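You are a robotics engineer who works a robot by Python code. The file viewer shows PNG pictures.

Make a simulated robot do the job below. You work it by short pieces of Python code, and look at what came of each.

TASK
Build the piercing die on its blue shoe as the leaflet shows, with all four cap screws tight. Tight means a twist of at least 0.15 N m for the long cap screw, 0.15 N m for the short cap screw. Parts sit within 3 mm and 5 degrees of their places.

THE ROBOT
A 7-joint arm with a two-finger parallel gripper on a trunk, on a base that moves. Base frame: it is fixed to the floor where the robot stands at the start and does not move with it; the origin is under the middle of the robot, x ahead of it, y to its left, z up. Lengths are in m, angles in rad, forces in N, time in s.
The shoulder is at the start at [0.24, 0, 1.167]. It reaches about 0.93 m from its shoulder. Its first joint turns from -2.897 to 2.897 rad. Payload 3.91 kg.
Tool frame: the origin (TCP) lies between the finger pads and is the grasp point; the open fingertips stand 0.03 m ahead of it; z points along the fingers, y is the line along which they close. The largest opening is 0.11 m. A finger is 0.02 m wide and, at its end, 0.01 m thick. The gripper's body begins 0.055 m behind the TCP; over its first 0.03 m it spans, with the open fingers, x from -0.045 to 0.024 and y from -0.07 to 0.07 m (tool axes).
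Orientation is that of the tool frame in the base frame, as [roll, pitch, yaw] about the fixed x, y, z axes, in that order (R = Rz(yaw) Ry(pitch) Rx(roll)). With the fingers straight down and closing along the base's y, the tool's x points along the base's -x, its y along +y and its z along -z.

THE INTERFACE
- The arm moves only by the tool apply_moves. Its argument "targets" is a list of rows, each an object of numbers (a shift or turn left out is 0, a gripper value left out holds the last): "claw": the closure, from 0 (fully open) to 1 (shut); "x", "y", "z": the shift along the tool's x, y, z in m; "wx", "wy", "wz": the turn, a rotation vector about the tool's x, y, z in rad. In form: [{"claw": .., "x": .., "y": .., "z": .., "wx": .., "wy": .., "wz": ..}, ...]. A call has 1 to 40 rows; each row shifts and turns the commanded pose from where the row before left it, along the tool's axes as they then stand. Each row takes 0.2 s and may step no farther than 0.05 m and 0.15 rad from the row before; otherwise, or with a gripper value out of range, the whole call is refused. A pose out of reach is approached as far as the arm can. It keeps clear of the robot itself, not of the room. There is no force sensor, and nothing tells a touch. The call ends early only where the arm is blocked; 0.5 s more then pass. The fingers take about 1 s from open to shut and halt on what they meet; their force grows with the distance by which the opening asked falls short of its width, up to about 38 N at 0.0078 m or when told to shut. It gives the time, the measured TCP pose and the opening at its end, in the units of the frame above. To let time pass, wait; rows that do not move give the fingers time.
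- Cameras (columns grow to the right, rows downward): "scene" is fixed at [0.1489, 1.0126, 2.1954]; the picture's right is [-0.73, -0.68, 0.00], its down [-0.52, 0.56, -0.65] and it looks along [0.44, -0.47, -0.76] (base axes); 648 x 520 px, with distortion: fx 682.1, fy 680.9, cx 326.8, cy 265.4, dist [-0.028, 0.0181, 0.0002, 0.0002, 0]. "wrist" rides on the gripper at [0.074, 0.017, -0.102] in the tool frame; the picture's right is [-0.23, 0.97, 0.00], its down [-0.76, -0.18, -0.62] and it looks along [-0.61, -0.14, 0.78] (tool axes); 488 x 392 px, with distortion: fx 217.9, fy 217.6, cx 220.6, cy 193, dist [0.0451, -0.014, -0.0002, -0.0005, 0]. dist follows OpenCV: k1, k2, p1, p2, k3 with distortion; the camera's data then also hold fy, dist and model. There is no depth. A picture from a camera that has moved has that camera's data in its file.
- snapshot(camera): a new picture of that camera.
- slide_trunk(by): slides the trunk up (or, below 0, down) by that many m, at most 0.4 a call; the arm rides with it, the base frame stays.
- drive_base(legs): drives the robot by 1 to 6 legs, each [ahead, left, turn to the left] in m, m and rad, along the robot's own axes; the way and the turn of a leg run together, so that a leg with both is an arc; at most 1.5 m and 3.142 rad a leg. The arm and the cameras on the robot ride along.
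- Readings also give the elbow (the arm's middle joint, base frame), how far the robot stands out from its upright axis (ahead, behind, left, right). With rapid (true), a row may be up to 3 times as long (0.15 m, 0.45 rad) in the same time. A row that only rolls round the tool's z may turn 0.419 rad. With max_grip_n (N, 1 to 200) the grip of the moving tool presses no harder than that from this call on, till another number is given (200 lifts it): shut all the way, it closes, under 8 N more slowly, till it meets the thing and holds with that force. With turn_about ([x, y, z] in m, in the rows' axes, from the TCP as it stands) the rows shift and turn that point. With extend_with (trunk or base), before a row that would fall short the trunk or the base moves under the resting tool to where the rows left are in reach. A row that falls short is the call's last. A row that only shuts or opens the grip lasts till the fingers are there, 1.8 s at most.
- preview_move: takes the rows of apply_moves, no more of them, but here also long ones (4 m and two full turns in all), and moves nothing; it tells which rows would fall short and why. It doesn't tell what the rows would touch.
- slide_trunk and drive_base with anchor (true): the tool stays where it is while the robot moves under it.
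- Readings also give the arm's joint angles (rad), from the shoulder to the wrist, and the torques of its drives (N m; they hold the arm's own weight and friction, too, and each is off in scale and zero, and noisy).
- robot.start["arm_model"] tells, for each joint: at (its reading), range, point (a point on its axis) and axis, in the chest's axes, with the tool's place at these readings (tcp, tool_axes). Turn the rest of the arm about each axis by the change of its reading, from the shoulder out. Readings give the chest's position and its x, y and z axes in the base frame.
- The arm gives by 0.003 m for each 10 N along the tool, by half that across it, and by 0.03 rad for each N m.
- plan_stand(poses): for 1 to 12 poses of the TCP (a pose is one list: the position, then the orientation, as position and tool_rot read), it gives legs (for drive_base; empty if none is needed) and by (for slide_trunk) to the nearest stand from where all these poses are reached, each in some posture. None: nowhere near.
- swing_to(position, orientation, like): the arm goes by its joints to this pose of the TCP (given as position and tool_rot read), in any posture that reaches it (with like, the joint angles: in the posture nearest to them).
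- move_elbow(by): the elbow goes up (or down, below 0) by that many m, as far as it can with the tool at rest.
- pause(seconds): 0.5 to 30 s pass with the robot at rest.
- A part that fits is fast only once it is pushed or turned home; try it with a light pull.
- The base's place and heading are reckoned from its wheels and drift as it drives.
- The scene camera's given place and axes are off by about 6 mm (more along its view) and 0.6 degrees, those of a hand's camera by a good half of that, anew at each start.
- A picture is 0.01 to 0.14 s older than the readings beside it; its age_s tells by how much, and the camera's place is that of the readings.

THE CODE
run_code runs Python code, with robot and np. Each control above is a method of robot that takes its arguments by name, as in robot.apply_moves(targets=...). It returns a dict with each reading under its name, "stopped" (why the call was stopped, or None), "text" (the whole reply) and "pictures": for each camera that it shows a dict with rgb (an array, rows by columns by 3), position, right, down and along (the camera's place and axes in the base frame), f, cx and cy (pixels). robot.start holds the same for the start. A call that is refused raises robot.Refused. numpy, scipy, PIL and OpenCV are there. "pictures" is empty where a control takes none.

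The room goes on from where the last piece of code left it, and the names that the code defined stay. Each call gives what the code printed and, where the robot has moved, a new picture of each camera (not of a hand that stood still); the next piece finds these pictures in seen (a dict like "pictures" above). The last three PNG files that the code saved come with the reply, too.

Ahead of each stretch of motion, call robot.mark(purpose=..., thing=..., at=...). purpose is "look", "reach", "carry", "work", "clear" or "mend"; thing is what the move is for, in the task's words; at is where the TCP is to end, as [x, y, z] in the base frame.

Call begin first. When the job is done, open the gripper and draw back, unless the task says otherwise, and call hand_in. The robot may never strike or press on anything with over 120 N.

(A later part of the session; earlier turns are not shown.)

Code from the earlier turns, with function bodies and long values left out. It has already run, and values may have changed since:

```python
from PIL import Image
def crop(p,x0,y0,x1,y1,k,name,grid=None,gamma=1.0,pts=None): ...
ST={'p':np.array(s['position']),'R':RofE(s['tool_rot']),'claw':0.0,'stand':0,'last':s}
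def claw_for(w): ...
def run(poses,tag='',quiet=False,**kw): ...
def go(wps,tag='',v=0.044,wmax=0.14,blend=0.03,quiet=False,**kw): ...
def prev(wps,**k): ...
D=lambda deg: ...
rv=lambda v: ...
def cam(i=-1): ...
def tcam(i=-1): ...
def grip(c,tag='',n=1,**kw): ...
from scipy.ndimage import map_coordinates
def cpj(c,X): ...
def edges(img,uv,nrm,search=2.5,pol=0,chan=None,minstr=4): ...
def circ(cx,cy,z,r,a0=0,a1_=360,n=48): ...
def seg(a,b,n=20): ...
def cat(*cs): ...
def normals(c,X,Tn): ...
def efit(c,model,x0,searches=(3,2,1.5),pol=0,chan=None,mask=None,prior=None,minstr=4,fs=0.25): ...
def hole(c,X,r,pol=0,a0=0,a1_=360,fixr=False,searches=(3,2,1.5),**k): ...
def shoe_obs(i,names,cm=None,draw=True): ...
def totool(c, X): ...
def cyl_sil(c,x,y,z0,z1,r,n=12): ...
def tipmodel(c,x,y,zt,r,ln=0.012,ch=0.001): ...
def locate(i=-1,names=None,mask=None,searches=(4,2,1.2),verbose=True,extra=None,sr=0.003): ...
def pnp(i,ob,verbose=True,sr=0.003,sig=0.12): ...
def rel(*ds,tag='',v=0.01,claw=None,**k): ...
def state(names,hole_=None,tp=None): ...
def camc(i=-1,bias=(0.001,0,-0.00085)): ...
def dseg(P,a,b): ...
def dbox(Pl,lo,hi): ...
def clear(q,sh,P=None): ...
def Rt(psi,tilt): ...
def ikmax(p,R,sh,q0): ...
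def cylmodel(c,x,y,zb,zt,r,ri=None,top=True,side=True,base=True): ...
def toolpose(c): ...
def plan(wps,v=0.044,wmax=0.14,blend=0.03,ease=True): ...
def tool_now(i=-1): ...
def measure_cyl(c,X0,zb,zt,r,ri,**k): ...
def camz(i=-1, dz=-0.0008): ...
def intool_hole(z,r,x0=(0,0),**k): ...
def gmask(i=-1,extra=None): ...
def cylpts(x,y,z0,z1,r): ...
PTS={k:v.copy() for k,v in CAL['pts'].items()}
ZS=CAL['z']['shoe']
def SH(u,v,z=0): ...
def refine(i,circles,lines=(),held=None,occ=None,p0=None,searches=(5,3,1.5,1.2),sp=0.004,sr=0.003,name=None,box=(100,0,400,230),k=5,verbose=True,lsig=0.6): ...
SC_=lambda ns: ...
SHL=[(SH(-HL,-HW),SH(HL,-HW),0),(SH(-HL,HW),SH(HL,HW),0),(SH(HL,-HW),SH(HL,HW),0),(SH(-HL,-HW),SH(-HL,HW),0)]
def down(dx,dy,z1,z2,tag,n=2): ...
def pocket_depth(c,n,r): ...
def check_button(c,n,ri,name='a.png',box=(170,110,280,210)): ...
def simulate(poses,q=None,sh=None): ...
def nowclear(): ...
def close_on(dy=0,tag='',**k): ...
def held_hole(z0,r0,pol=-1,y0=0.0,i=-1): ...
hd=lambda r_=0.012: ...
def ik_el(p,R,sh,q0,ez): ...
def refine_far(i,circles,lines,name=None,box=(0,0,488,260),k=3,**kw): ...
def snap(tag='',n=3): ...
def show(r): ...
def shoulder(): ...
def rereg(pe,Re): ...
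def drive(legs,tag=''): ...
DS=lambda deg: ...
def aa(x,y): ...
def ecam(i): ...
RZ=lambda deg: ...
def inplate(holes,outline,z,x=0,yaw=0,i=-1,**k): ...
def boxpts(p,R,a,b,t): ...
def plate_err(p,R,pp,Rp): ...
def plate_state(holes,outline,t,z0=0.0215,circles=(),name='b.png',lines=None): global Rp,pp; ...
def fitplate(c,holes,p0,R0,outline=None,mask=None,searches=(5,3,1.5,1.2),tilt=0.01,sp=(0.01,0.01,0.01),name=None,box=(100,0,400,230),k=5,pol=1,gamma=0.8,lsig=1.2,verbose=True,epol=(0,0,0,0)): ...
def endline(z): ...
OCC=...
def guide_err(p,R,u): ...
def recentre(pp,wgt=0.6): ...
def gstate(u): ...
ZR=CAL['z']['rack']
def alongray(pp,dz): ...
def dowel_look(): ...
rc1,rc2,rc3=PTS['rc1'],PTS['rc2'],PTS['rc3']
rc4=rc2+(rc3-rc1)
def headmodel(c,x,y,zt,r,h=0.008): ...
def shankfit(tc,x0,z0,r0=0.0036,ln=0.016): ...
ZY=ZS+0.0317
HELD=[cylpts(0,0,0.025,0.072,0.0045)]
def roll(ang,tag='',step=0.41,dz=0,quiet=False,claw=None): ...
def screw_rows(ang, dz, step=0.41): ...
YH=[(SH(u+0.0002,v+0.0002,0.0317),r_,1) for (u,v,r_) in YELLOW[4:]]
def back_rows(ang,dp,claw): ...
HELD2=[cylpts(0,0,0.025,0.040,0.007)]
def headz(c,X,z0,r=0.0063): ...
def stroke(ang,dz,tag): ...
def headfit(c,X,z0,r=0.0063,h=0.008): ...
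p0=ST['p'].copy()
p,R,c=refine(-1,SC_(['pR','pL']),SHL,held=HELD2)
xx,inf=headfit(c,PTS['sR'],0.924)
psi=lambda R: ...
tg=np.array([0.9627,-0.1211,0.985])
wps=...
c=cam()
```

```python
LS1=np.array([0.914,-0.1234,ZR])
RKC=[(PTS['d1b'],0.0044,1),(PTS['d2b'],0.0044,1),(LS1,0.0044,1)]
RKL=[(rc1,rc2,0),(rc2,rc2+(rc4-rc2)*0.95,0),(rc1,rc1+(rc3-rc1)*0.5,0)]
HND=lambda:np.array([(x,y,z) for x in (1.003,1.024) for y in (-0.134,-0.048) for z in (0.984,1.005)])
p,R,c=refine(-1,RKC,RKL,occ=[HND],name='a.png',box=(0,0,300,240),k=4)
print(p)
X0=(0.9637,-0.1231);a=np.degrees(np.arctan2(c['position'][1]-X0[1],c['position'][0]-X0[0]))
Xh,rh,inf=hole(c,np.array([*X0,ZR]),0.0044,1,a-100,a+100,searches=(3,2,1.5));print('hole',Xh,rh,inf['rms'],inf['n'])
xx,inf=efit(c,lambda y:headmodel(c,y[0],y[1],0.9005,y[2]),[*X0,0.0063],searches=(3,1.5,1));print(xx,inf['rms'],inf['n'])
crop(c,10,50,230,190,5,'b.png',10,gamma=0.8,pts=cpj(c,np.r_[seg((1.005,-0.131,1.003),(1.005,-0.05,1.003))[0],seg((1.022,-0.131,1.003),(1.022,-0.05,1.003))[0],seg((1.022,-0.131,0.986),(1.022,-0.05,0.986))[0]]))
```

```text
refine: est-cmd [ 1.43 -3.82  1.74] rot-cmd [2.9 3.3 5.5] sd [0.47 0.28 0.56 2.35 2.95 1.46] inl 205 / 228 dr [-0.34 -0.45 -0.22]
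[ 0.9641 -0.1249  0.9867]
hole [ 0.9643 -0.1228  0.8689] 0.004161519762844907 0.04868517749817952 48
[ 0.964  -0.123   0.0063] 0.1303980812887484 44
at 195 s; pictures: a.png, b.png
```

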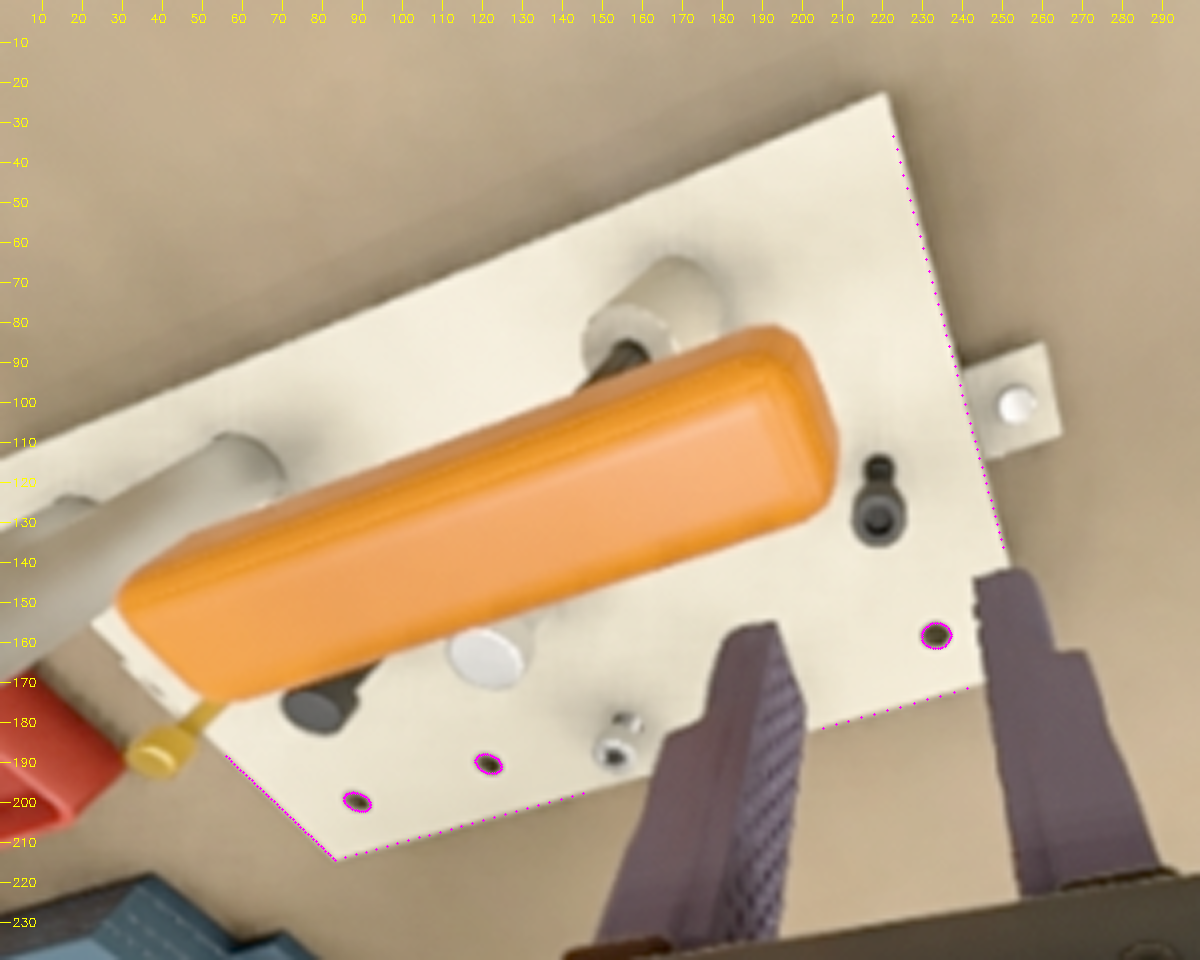

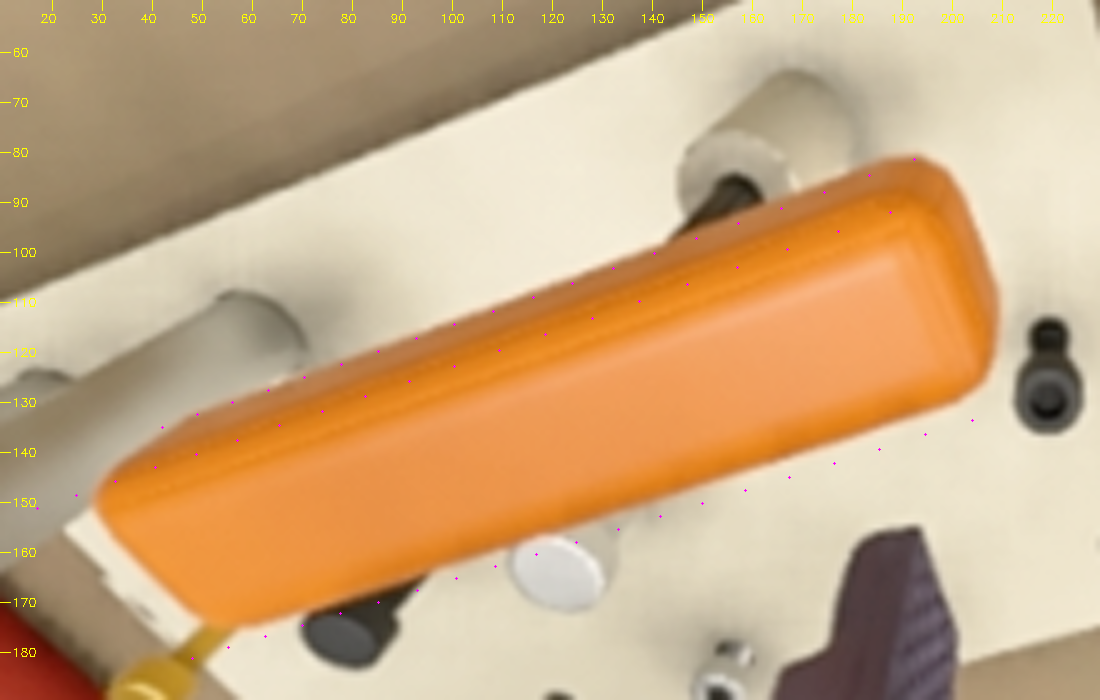

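```python
p0=ST['p'].copy()
r=run([(p0+[0,0.0019,-0.025],ST['R'],None),(p0+[0,0.0019,-0.048],ST['R'],None),(p0+[0,0.0019,-0.0615],ST['R'],None)],'ls2 grasp')
tc=tcam()
xx,inf=efit(tc,lambda y:circ(y[0],y[1],0.0250,y[2],100,290,24),[0,0,0.0063],searches=(4,2,1.5));print('head in tool',xx,inf['rms'],inf['n'])
Xh,rh,inf=hole(tc,np.array([0,0,0.9252-ZR]),0.0044,-1,-90,110,searches=(3,2,1.5));print('rack hole in tool',Xh,rh,inf['rms'],inf['n'])
crop(tc,170,110,270,200,10,'b.png',10,gamma=0.6,pts=cpj(tc,np.r_[circ(0,0,0.025,0.0063)[0]]))
```

```text
t 195.9 pos [ 0.962  -0.12    0.9241] err [-0.7 -0.8  0.6] rot [1.9 3.8 1.9] w 0.0326 stop None view 107
   q [-0.257, 1.703, 1.799, 1.662, -1.691, -1.337, 1.854] tq [0.26, 11.47, -5.54, -1.5, 0.24, -0.14, 0.18] elbow z 1.2086
head in tool [-0.0001  0.0015  0.0064] 0.04570734809944414 24
rack hole in tool [0.0005 0.0017 0.0563] 0.004304386159402013 0.10821467244885608 48
at 196 s; pictures: scene, wrist, b.png
```

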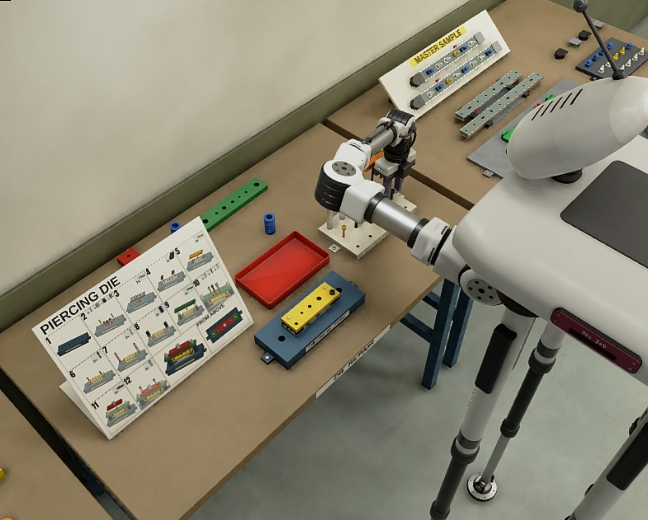

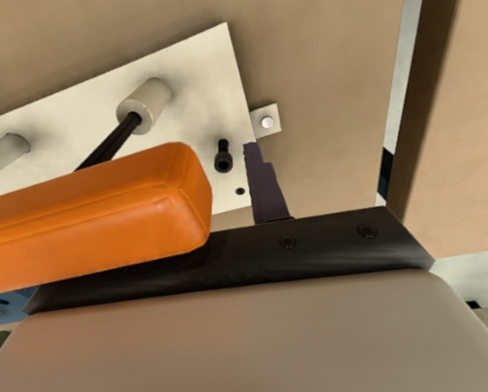

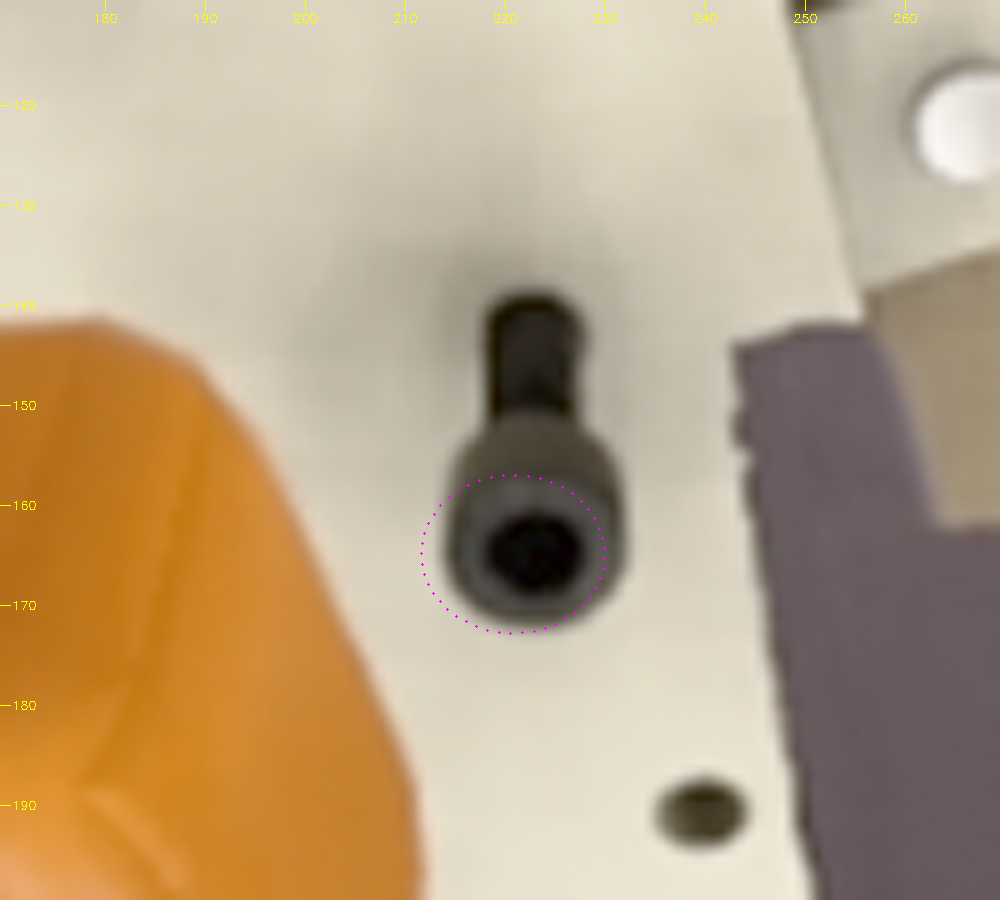

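```python
assert inf['n']>30
r=close_on(0.0019,'ls2 closed')
assert 0.008<r['gripper_width']<0.0135
pp=ST['p'].copy()
robot.mark(purpose="carry",thing="long cap screw",at=[0.8276,0.3881,0.955])
r=go([(pp+[0,0,0.012],None,None),(pp+[0,0,0.065],None,None)],'ls2 lifted',v=0.03)
tc=tcam();xx,inf=shankfit(tc,0.0002,0.0712);print(xx,inf['rms'],inf['n'])
crop(tc,190,110,250,180,12,'b.png',10,gamma=0.6,pts=inf['uv'])
crop(tcam(107),60,70,180,180,9,'a.png',10,gamma=0.45)
tgt=np.array([*PTS['sL'][:2],ZY+0.0715+0.004])
wps=[(np.array([0.91,-0.02,1.015]),D(70),None),(np.array([0.86,0.17,1.02]),D(190),None),(np.array([0.83,0.36,1.012]),DS(305),None),(tgt,DS(305),None)]
q=simulate(plan(wps));prev(wps)
```

```text
t 196.7 pos [ 0.9614 -0.1211  0.9249] err [-1.1 -0.   1.4] rot [1.9 3.8 1.9] w 0.012 stop None view 108
   q [-0.253, 1.703, 1.796, 1.658, -1.691, -1.339, 1.852] tq [-0.63, 11.77, -5.87, -2.12, 0.11, -0.2, 0.24] elbow z 1.2093
t 198.0 pos [ 0.9615 -0.1214  0.9899] err [-1.  -0.3  1.4] rot [1.9 3.8 1.9] w 0.012 stop None view 109
   q [-0.271, 1.789, 1.709, 1.662, -1.784, -1.421, 1.868] tq [-0.54, 11.18, -5.71, -2.24, 0.26, -0.01, 0.22] elbow z 1.2435
[-0.0005  0.0735  0.0038  0.0032] 0.09338909884779299 38
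sim q [-1.66  2.13  1.81  2.18 -1.94 -1.08 -2.55] elbow [0.512 0.47  1.353] min clear [0.278 0.265 0.232 0.212 0.13  0.184] err 0.0
41 every row is in reach
at 198 s; pictures: scene, wrist, b.png, a.png
```

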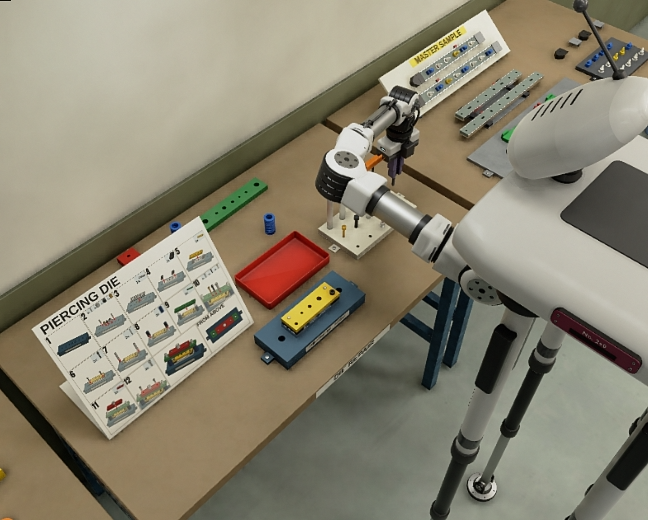

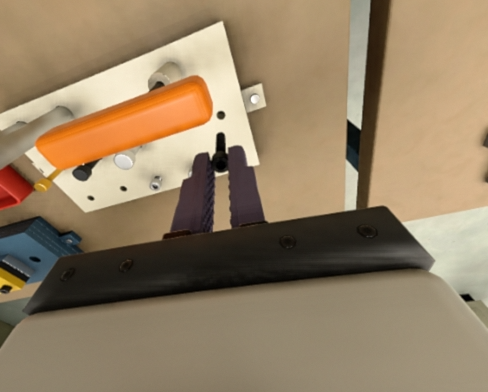

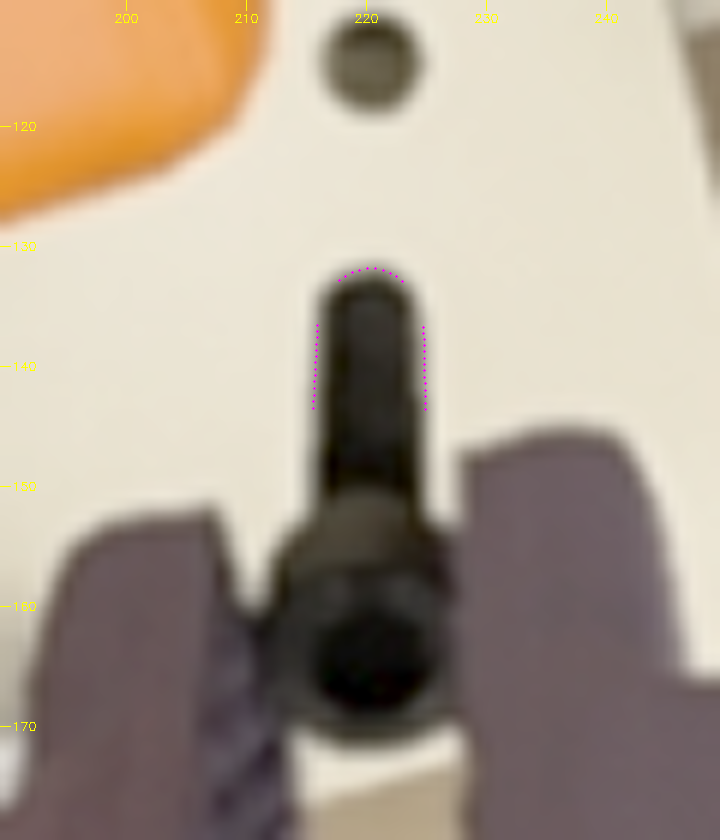

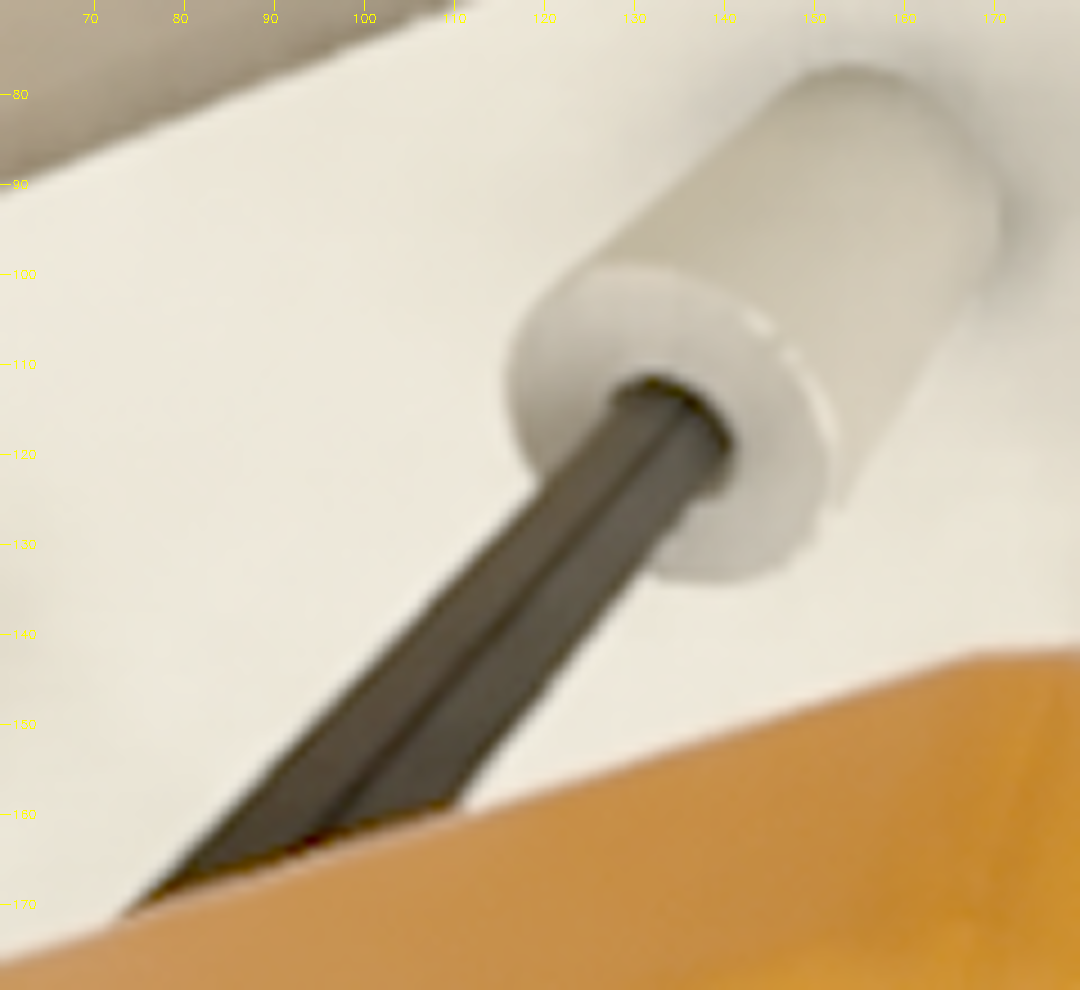

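```python
wps=[(np.array([0.91,-0.02,1.015]),D(75),None),(np.array([0.86,0.17,1.02]),D(195),None),(np.array([0.83,0.36,1.012]),DS(305),None),(tgt,DS(313),None)]
r=go(wps,'ls2 hover',wmax=0.148)
tipT=np.array([0.0011,-0.0003,0.0712])
SCR=lambda:cylpts(*PTS['sR'][:2],ZY,ZY+0.009,0.0066)
OCC.append(SCR)
p,R,c=refine(-1,SC_(['pR','pL'])+YH,SHL,held=HELD,occ=OCC[:2]+[SCR],name='a.png',box=(0,0,400,240),k=3)
print('tip',p+R@tipT,PTS['sL'])
crop(c,180,100,270,180,10,'b.png',10,gamma=0.6,pts=np.r_[cpj(c,circ(*PTS['sL'][:2],ZY,0.0044)[0]),cpj(tcam(),circ(*tipT,0.0032,-40,70,10)[0])])
```

```text
t 206.3 pos [0.8275 0.3884 0.9929] err [-0.1  0.3  2.1] rot [ 1.8 -0.5  0.4] w 0.012 stop None view 110
   q [-1.705, 1.904, 1.665, 2.18, -1.798, -1.309, -2.759] tq [-0.81, 8.29, -5.16, -3.06, 0.16, -0.26, 0.21] elbow z 1.2853
refine: est-cmd [-0.36  0.27  1.43] rot-cmd [ 1.5 -0.6  5. ] sd [0.2  0.14 0.23 1.86 2.09 1.07] inl 195 / 209 dr [-0.   -0.12  0.1  -0.02 -0.  ]
tip [0.8282 0.3879 0.921 ] [0.8276 0.3881 0.8836]
at 206 s; pictures: scene, wrist, a.png, b.png
```

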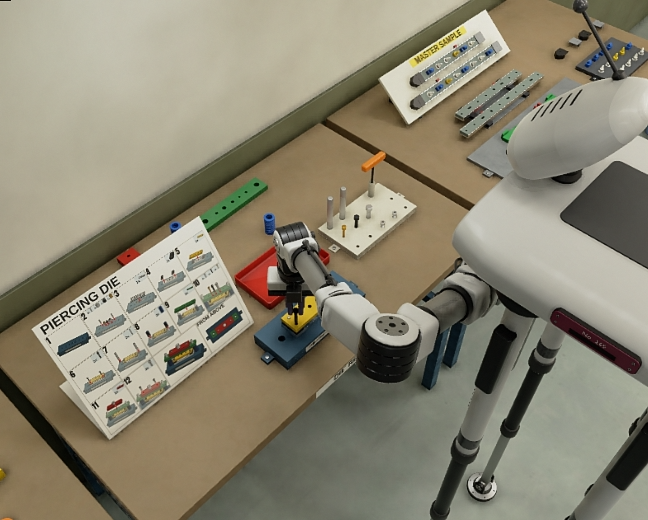

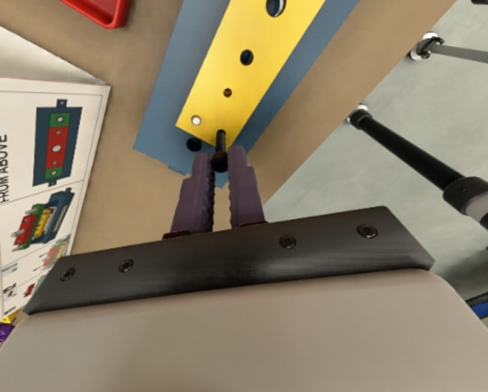

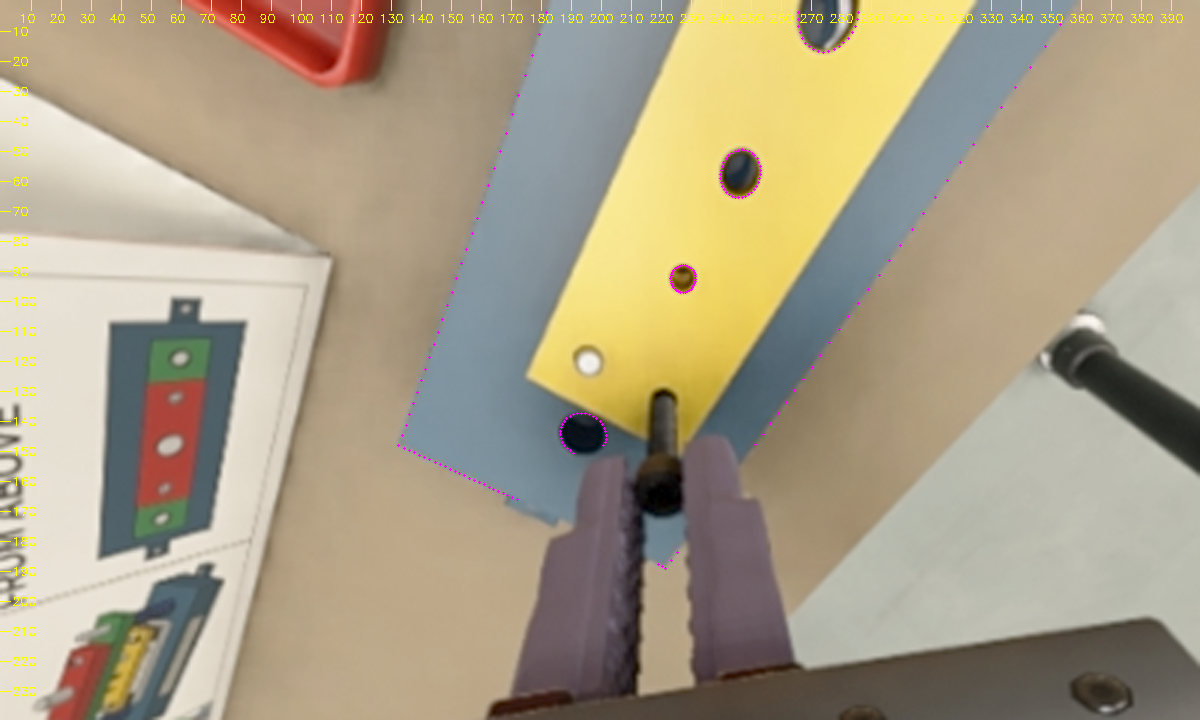

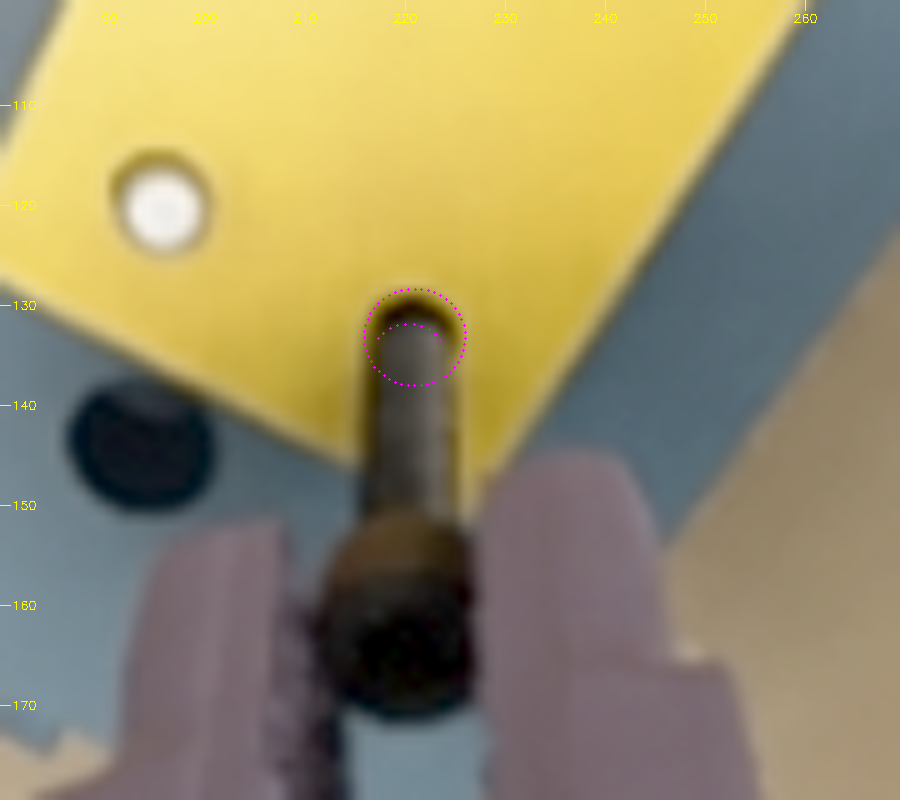

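```python
r=down(-0.5,0.5,4,20,'ls2 in1',n=3)
OC2=OCC[:2]+[SCR]
p,R,c=refine(-1,SC_(['pR','pL'])+YH,SHL,held=HELD,occ=OC2)
tip=p+R@tipT;print('tip',tip)
if (p-ST['p'])[2]<0.003:
    d=np.clip((PTS['sL'][:2]-tip[:2])*1e3,-0.7,0.7)
    r=down(d[0],d[1],5,20.5,'ls2 in2',n=3)
    p,R,c=refine(-1,SC_(['pR','pL'])+YH,SHL,held=HELD,occ=OC2)
    print('tip',p+R@tipT,'above shoe',(p+R@tipT)[2]-ZS)
crop(c,180,100,270,180,10,'b.png',10,gamma=0.6)
```

```text
t 207.5 pos [0.8268 0.388  0.9738] err [-0.3 -0.7  3. ] rot [-2.5  2.6 -0.6] w 0.012 stop None view 111
   q [-1.691, 1.887, 1.716, 2.18, -1.759, -1.278, -2.766] tq [0.14, 8.11, -4.86, -2.33, 0.23, -0.06, 0.17] elbow z 1.275
refine: est-cmd [-0.05  0.17  2.78] rot-cmd [-4.2  1.4  0. ] sd [0.16 0.1  0.22 1.92 2.18 1.21] inl 181 / 197 dr [-0.   -0.04  0.17 -0.02 -0.  ]
tip [0.8279 0.3879 0.9024]
t 208.6 pos [0.8269 0.39   0.9526] err [0.1 1.1 2.3] rot [-2.5 -0.2 -0.6] w 0.0119 stop None view 112
   q [-1.682, 1.855, 1.761, 2.182, -1.707, -1.255, -2.779] tq [0.25, 8.93, -4.27, -1.76, 0.23, -0.29, 0.2] elbow z 1.2669
refine: est-cmd [-0.36  0.58  2.48] rot-cmd [-5.4 -1.   0.1] sd [0.11 0.07 0.19 1.8  2.   1.19] inl 171 / 190 dr [0.   0.   0.18 0.   0.04]
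tip [0.8274 0.3885 0.8816] above shoe -0.0020098111513866534
at 209 s; pictures: scene, wrist, b.png
```

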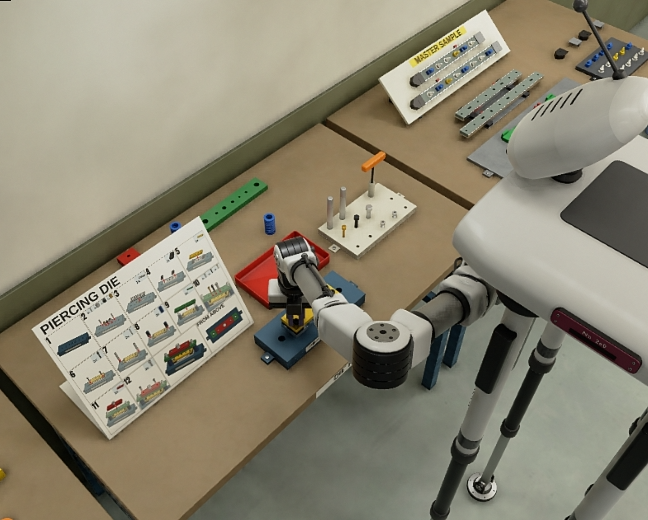

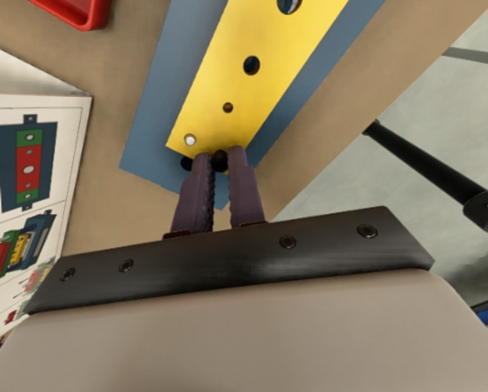

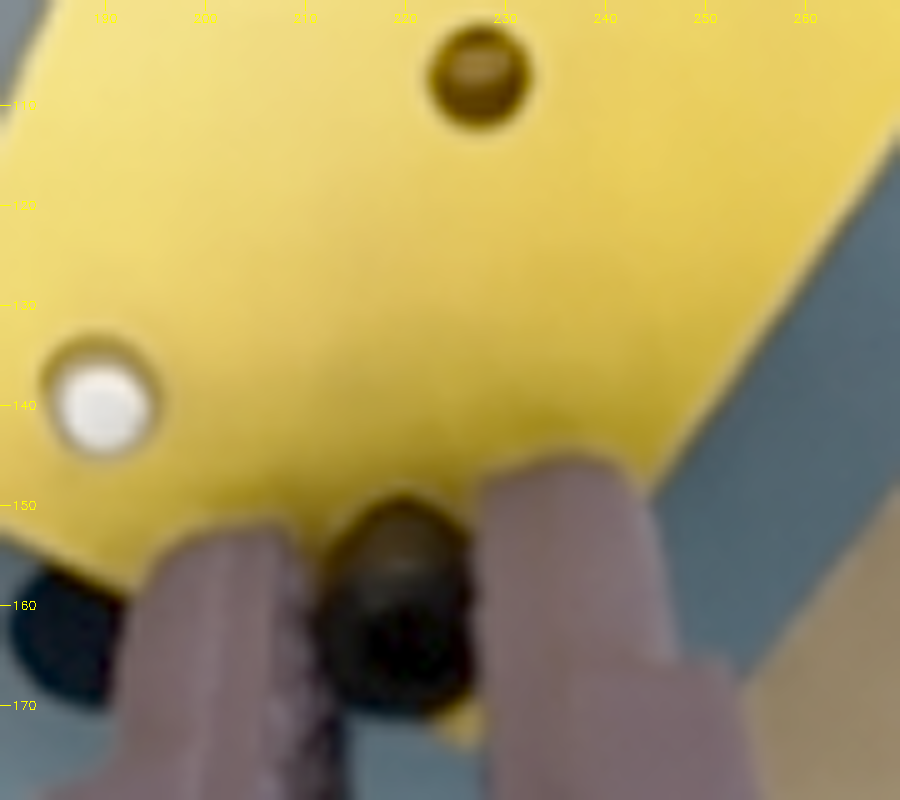

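```python
robot.mark(purpose="work",thing="long cap screw",at=[0.8276,0.3881,0.951])
def screw_rows(ang,dz,dxy=(0,0),step=0.41):
    p0,R0=ST['p'].copy(),ST['R'].copy();n=int(np.ceil((abs(ang)-0.14)/step-1e-9));p1=p0+[dxy[0],dxy[1],-dz];s=np.sign(ang)
    return [(p1,R0@rv([0,0,0.14*s]),None)]+[(p1,R0@rv([0,0,s*0.14+(ang-s*0.14)*k/n]),None) for k in range(1,n+1)]
r=run(screw_rows(5.62,0.0015,(0.0008,-0.0009)),'ls2 stroke1')
p,R,c=refine(-1,SC_(['pR','pL'])+YH,SHL,held=HELD2,occ=OC2);print(p)
r=run(back_rows(5.62,[0,0,0.0012],claw_for(0.021)),'ls2 back1')
p,R,c=refine(-1,SC_(['pR','pL'])+YH,SHL,held=HELD2,occ=OC2);print(p)
xx,inf=headfit(c,PTS['sL'],0.927);print(((xx-[ZY,ZY,0,0,0])*1e3).round(2),inf['rms'],inf['n'],inf['N'])
crop(c,180,120,270,190,10,'b.png',10,gamma=0.6,pts=inf['uv'])
```

```text
t 212.1 pos [0.8264 0.3871 0.9511] err [-1.2 -0.9  2.3] rot [ 1.7  0.7 -1.7] w 0.0118 stop None view 113
   q [-1.703, 1.696, 1.667, 2.183, -1.62, -1.422, 2.822] tq [-0.75, 7.97, -4.54, -1.14, 0.06, -0.26, 0.21] elbow z 1.2096
refine: est-cmd [-1.    0.59  1.84] rot-cmd [-3.5 -0.8  9.1] sd [0.08 0.06 0.09 0.96 1.39 0.64] inl 278 / 294 dr [-0.35 -0.11  0.12 -0.01 -0.01]
[0.8266 0.3886 0.9506]
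t 216.2 pos [0.8265 0.3887 0.9515] err [-1.1  0.7  1.5] rot [-1.   6.8  3.5] w 0.0206 stop None view 114
   q [-1.672, 1.866, 1.766, 2.178, -1.714, -1.251, -2.787] tq [0.61, 8.29, -4.92, -1.6, 0.17, -0.07, 0.18] elbow z 1.2634
refine: est-cmd [ 0.14 -0.55  0.72] rot-cmd [-3.2  5.7  2.6] sd [0.11 0.07 0.18 1.82 2.   1.17] inl 169 / 190 dr [-0.    0.    0.16  0.04  0.07]
[0.8277 0.3874 0.9507]
[12.01  3.86  6.23  0.08  0.04] 0.16782065606519286 53 58
at 216 s; pictures: scene, wrist, b.png
```

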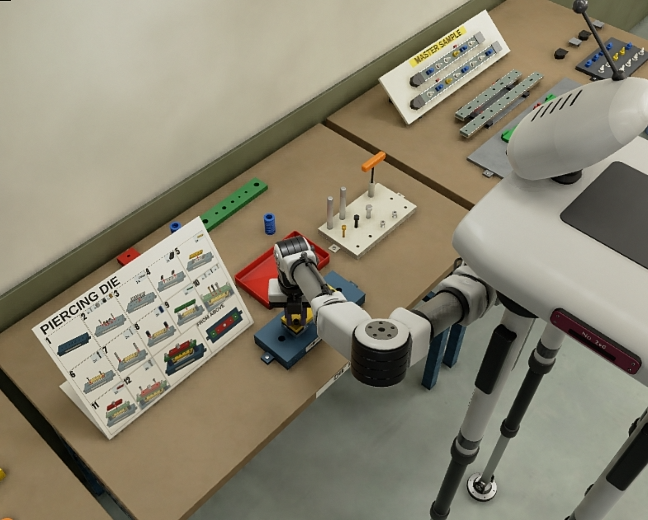

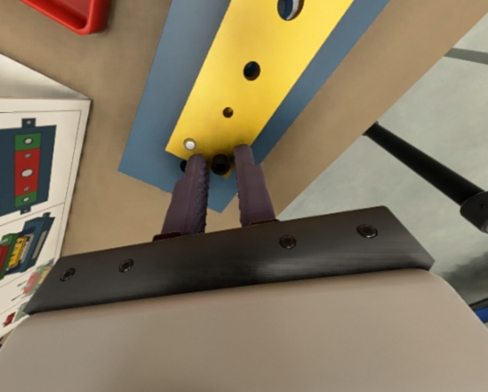

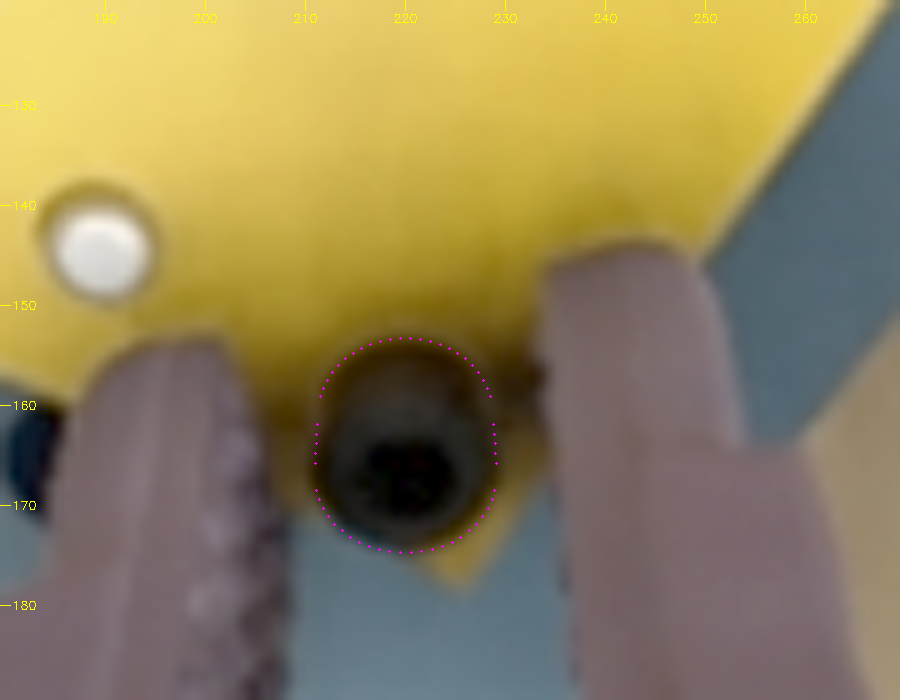

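```python
def stroke(ang,dz,tag,dxy=(0,0),quiet=False):
    p0,R0=ST['p'].copy(),ST['R'].copy()
    return run([(p0,R0,1.0)]+screw_rows(ang,dz,dxy),tag,quiet)
for k in (2,3,4):
    r=stroke(5.62,0.0009,'ls2 stroke%d'%k,dxy=(0,0.0004) if k==2 else (0,0))
    if r['stopped']: break
    p,R,c=refine(-1,SC_(['pR','pL'])+YH,SHL,held=HELD2,occ=OC2);print(p)
    if k==4: break
    r=run(back_rows(5.62,[0,0,0.0009],claw_for(0.021)),'ls2 back%d'%k,quiet=True)
    p,R,c=refine(-1,SC_(['pR','pL'])+YH,SHL,held=HELD2,occ=OC2);print(p)
    xx,inf=headfit(c,PTS['sL'],0.927-0.001*k+0.001);print(k,((xx-[ZY,ZY,0,0,0])*1e3).round(2),inf['rms'],inf['n'],inf['N'])
    if np.linalg.norm(p[:2]-PTS['sL'][:2])>0.0015 or p[2]<0.9497: print('check');break
crop(c,170,110,270,190,10,'b.png',10,gamma=0.6)
```

```text
t 220.9 pos [0.8278 0.3885 0.95  ] err [0.2 0.1 0.9] rot [-0.1  3.1 -2.7] w 0.0119 stop None view 115
   q [-1.698, 1.695, 1.67, 2.18, -1.616, -1.421, 2.82] tq [-2.77, 10.3, -6.56, -1.51, 0.36, -0.53, 0.23] elbow z 1.2083
refine: est-cmd [0.53 0.01 0.04] rot-cmd [-3.2  1.2 -0.4] sd [0.08 0.05 0.09 0.91 1.41 0.63] inl 273 / 291 dr [-0.3  -0.08  0.13 -0.01 -0.03]
[0.8281 0.3884 0.9491]
refine: est-cmd [0.59 0.17 0.98] rot-cmd [-3.3  3.3  3.4] sd [0.1  0.07 0.18 1.74 1.95 1.14] inl 173 / 187 dr [-0.   -0.    0.14  0.04  0.06]
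[0.8281 0.3885 0.951 ]
2 [10.94  3.19  6.29  0.07  0.04] 0.14555984044216166 50 58
t 230.0 pos [0.8271 0.3875 0.9492] err [-0.5 -0.9  0.1] rot [ 2.4 -1.4 -2.7] w 0.0116 stop None view 117
   q [-1.698, 1.693, 1.677, 2.182, -1.607, -1.415, 2.822] tq [-0.4, 8.67, -5.3, -0.92, -0.08, -0.22, 0.17] elbow z 1.2105
refine: est-cmd [ 0.23  0.07 -0.03] rot-cmd [-2.  -1.6  5.4] sd [0.08 0.06 0.09 0.98 1.37 0.65] inl 276 / 292 dr [-0.36 -0.05  0.15 -0.02 -0.  ]
[0.8278 0.3884 0.9491]
refine: est-cmd [0.17 0.14 0.27] rot-cmd [-4.4  3.9 -0.3] sd [0.11 0.07 0.18 1.92 2.05 1.18] inl 171 / 187 dr [0.   0.   0.15 0.04 0.05]
[0.8277 0.3885 0.9503]
3 [9.93 2.34 6.29 0.15 0.07] 0.14497153903393634 46 58
t 238.5 pos [0.8266 0.3873 0.9508] err [-1.  -1.1  1.7] rot [ 0.6 -0.1  1.3] w 0.0105 stop None view 119
   q [-1.702, 1.695, 1.674, 2.183, -1.614, -1.417, 2.819] tq [0.4, 8.03, -5.23, -1.22, 0.1, -0.2, 0.2] elbow z 1.2095
refine: est-cmd [-0.89  0.17  0.93] rot-cmd [-3.6 -0.2 10.4] sd [0.08 0.06 0.08 1.01 1.35 0.63] inl 278 / 295 dr [-0.37 -0.1   0.11 -0.02 -0.01]
[0.8267 0.3885 0.95  ]
at 238 s; pictures: scene, wrist, b.png
```

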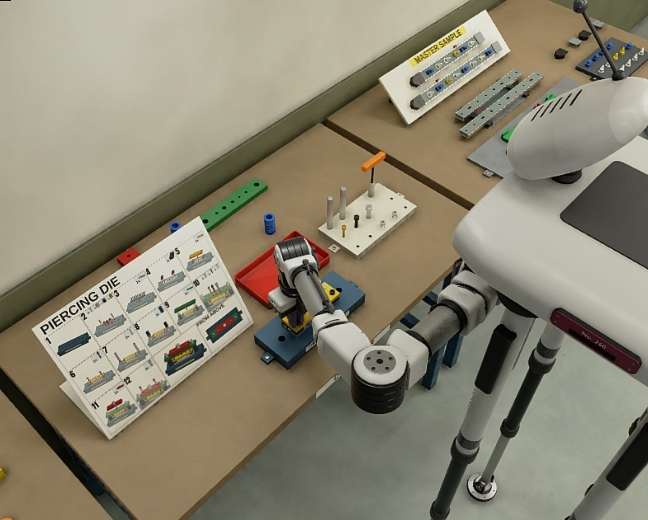

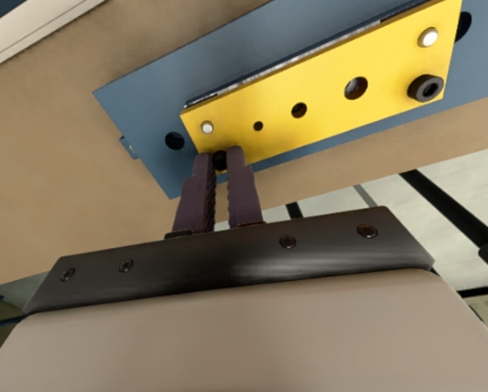

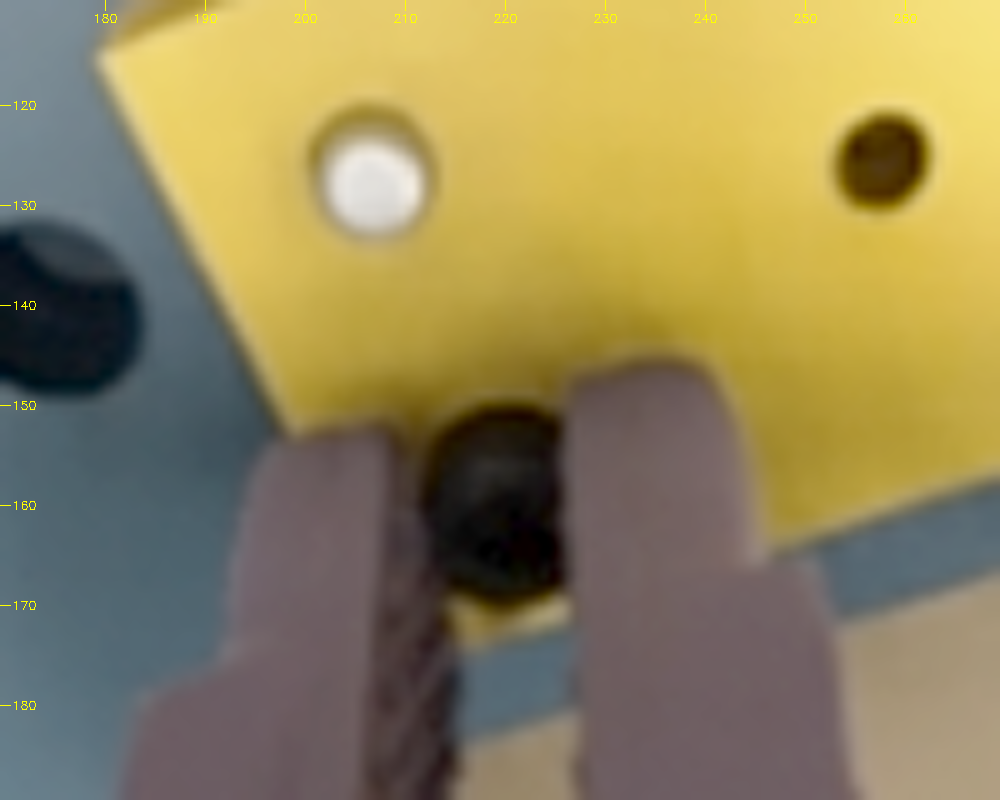

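```python
robot.mark(purpose="clear",thing="long cap screw",at=[0.828,0.388,0.98])
p0=ST['p'].copy()
r=run([(p0,ST['R'],claw_for(0.021)),(p0+[0,0,0.006],ST['R'],claw_for(0.04)),(p0+[0,0,0.018],ST['R'],None)],'ls2 left')
snap('ls2 left',12)
p,R,c=refine(-1,SC_(['pR','pL'])+YH,SHL,held=HELD2,occ=OC2)
for n in ('sL','sR'):
    xx,inf=headfit(c,PTS[n],0.924);print(n,((xx-[ZY,ZY,0,0,0])*1e3).round(2),inf['rms'],inf['n'],inf['N'])
def rect(c,X,z,half=0.008,k=40,gamma=0.5):
    n=int(2*half*1000*k);t=np.linspace(-half,half,n);gx,gy=np.meshgrid(t,-t)
    P=np.c_[X[0]+gx.ravel(),X[1]+gy.ravel(),np.full(n*n,z)];uv=cpj(c,P)
    im=c['rgb'].astype(float);o=np.stack([map_coordinates(im[:,:,j],[uv[:,1],uv[:,0]],order=3) for j in range(3)],-1).reshape(n,n,3)
    return (255*(np.clip(o,0,255)/255)**gamma).astype(np.uint8)
Image.fromarray(np.hstack([rect(c,PTS['sL'],ZY+0.0087),rect(c,PTS['sR'],ZY+0.0085)])).save('a.png')
Image.fromarray(np.hstack([rect(ecam(105),PTS['sR'],ZY+0.0085),rect(ecam(119),PTS['sR'],ZY+0.0085)])).save('b.png')
```

```text
t 239.9 pos [0.8267 0.388  0.9678] err [-0.9 -0.4  0.7] rot [ 0.6 -0.1  1.3] w 0.0406 stop None view 120
   q [-1.709, 1.712, 1.632, 2.185, -1.653, -1.442, 2.822] tq [-0.21, 8.61, -5.11, -1.59, 0.05, -0.22, 0.25] elbow z 1.2149
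refine: est-cmd [-0.9  -0.06  0.21] rot-cmd [-4.5 -1.6  3.9] sd [0.1  0.06 0.1  0.83 1.39 0.52] inl 282 / 302 dr [-0.21 -0.11  0.12 -0.04 -0.02]
sL [8.45 1.1  6.36 0.05 0.25] 0.05883393532383232 58 58
sR [ 8.32  0.79  6.41 -0.14  0.09] 0.07878861116855794 58 58
at 240 s; pictures: scene, wrist, a.png, b.png
```

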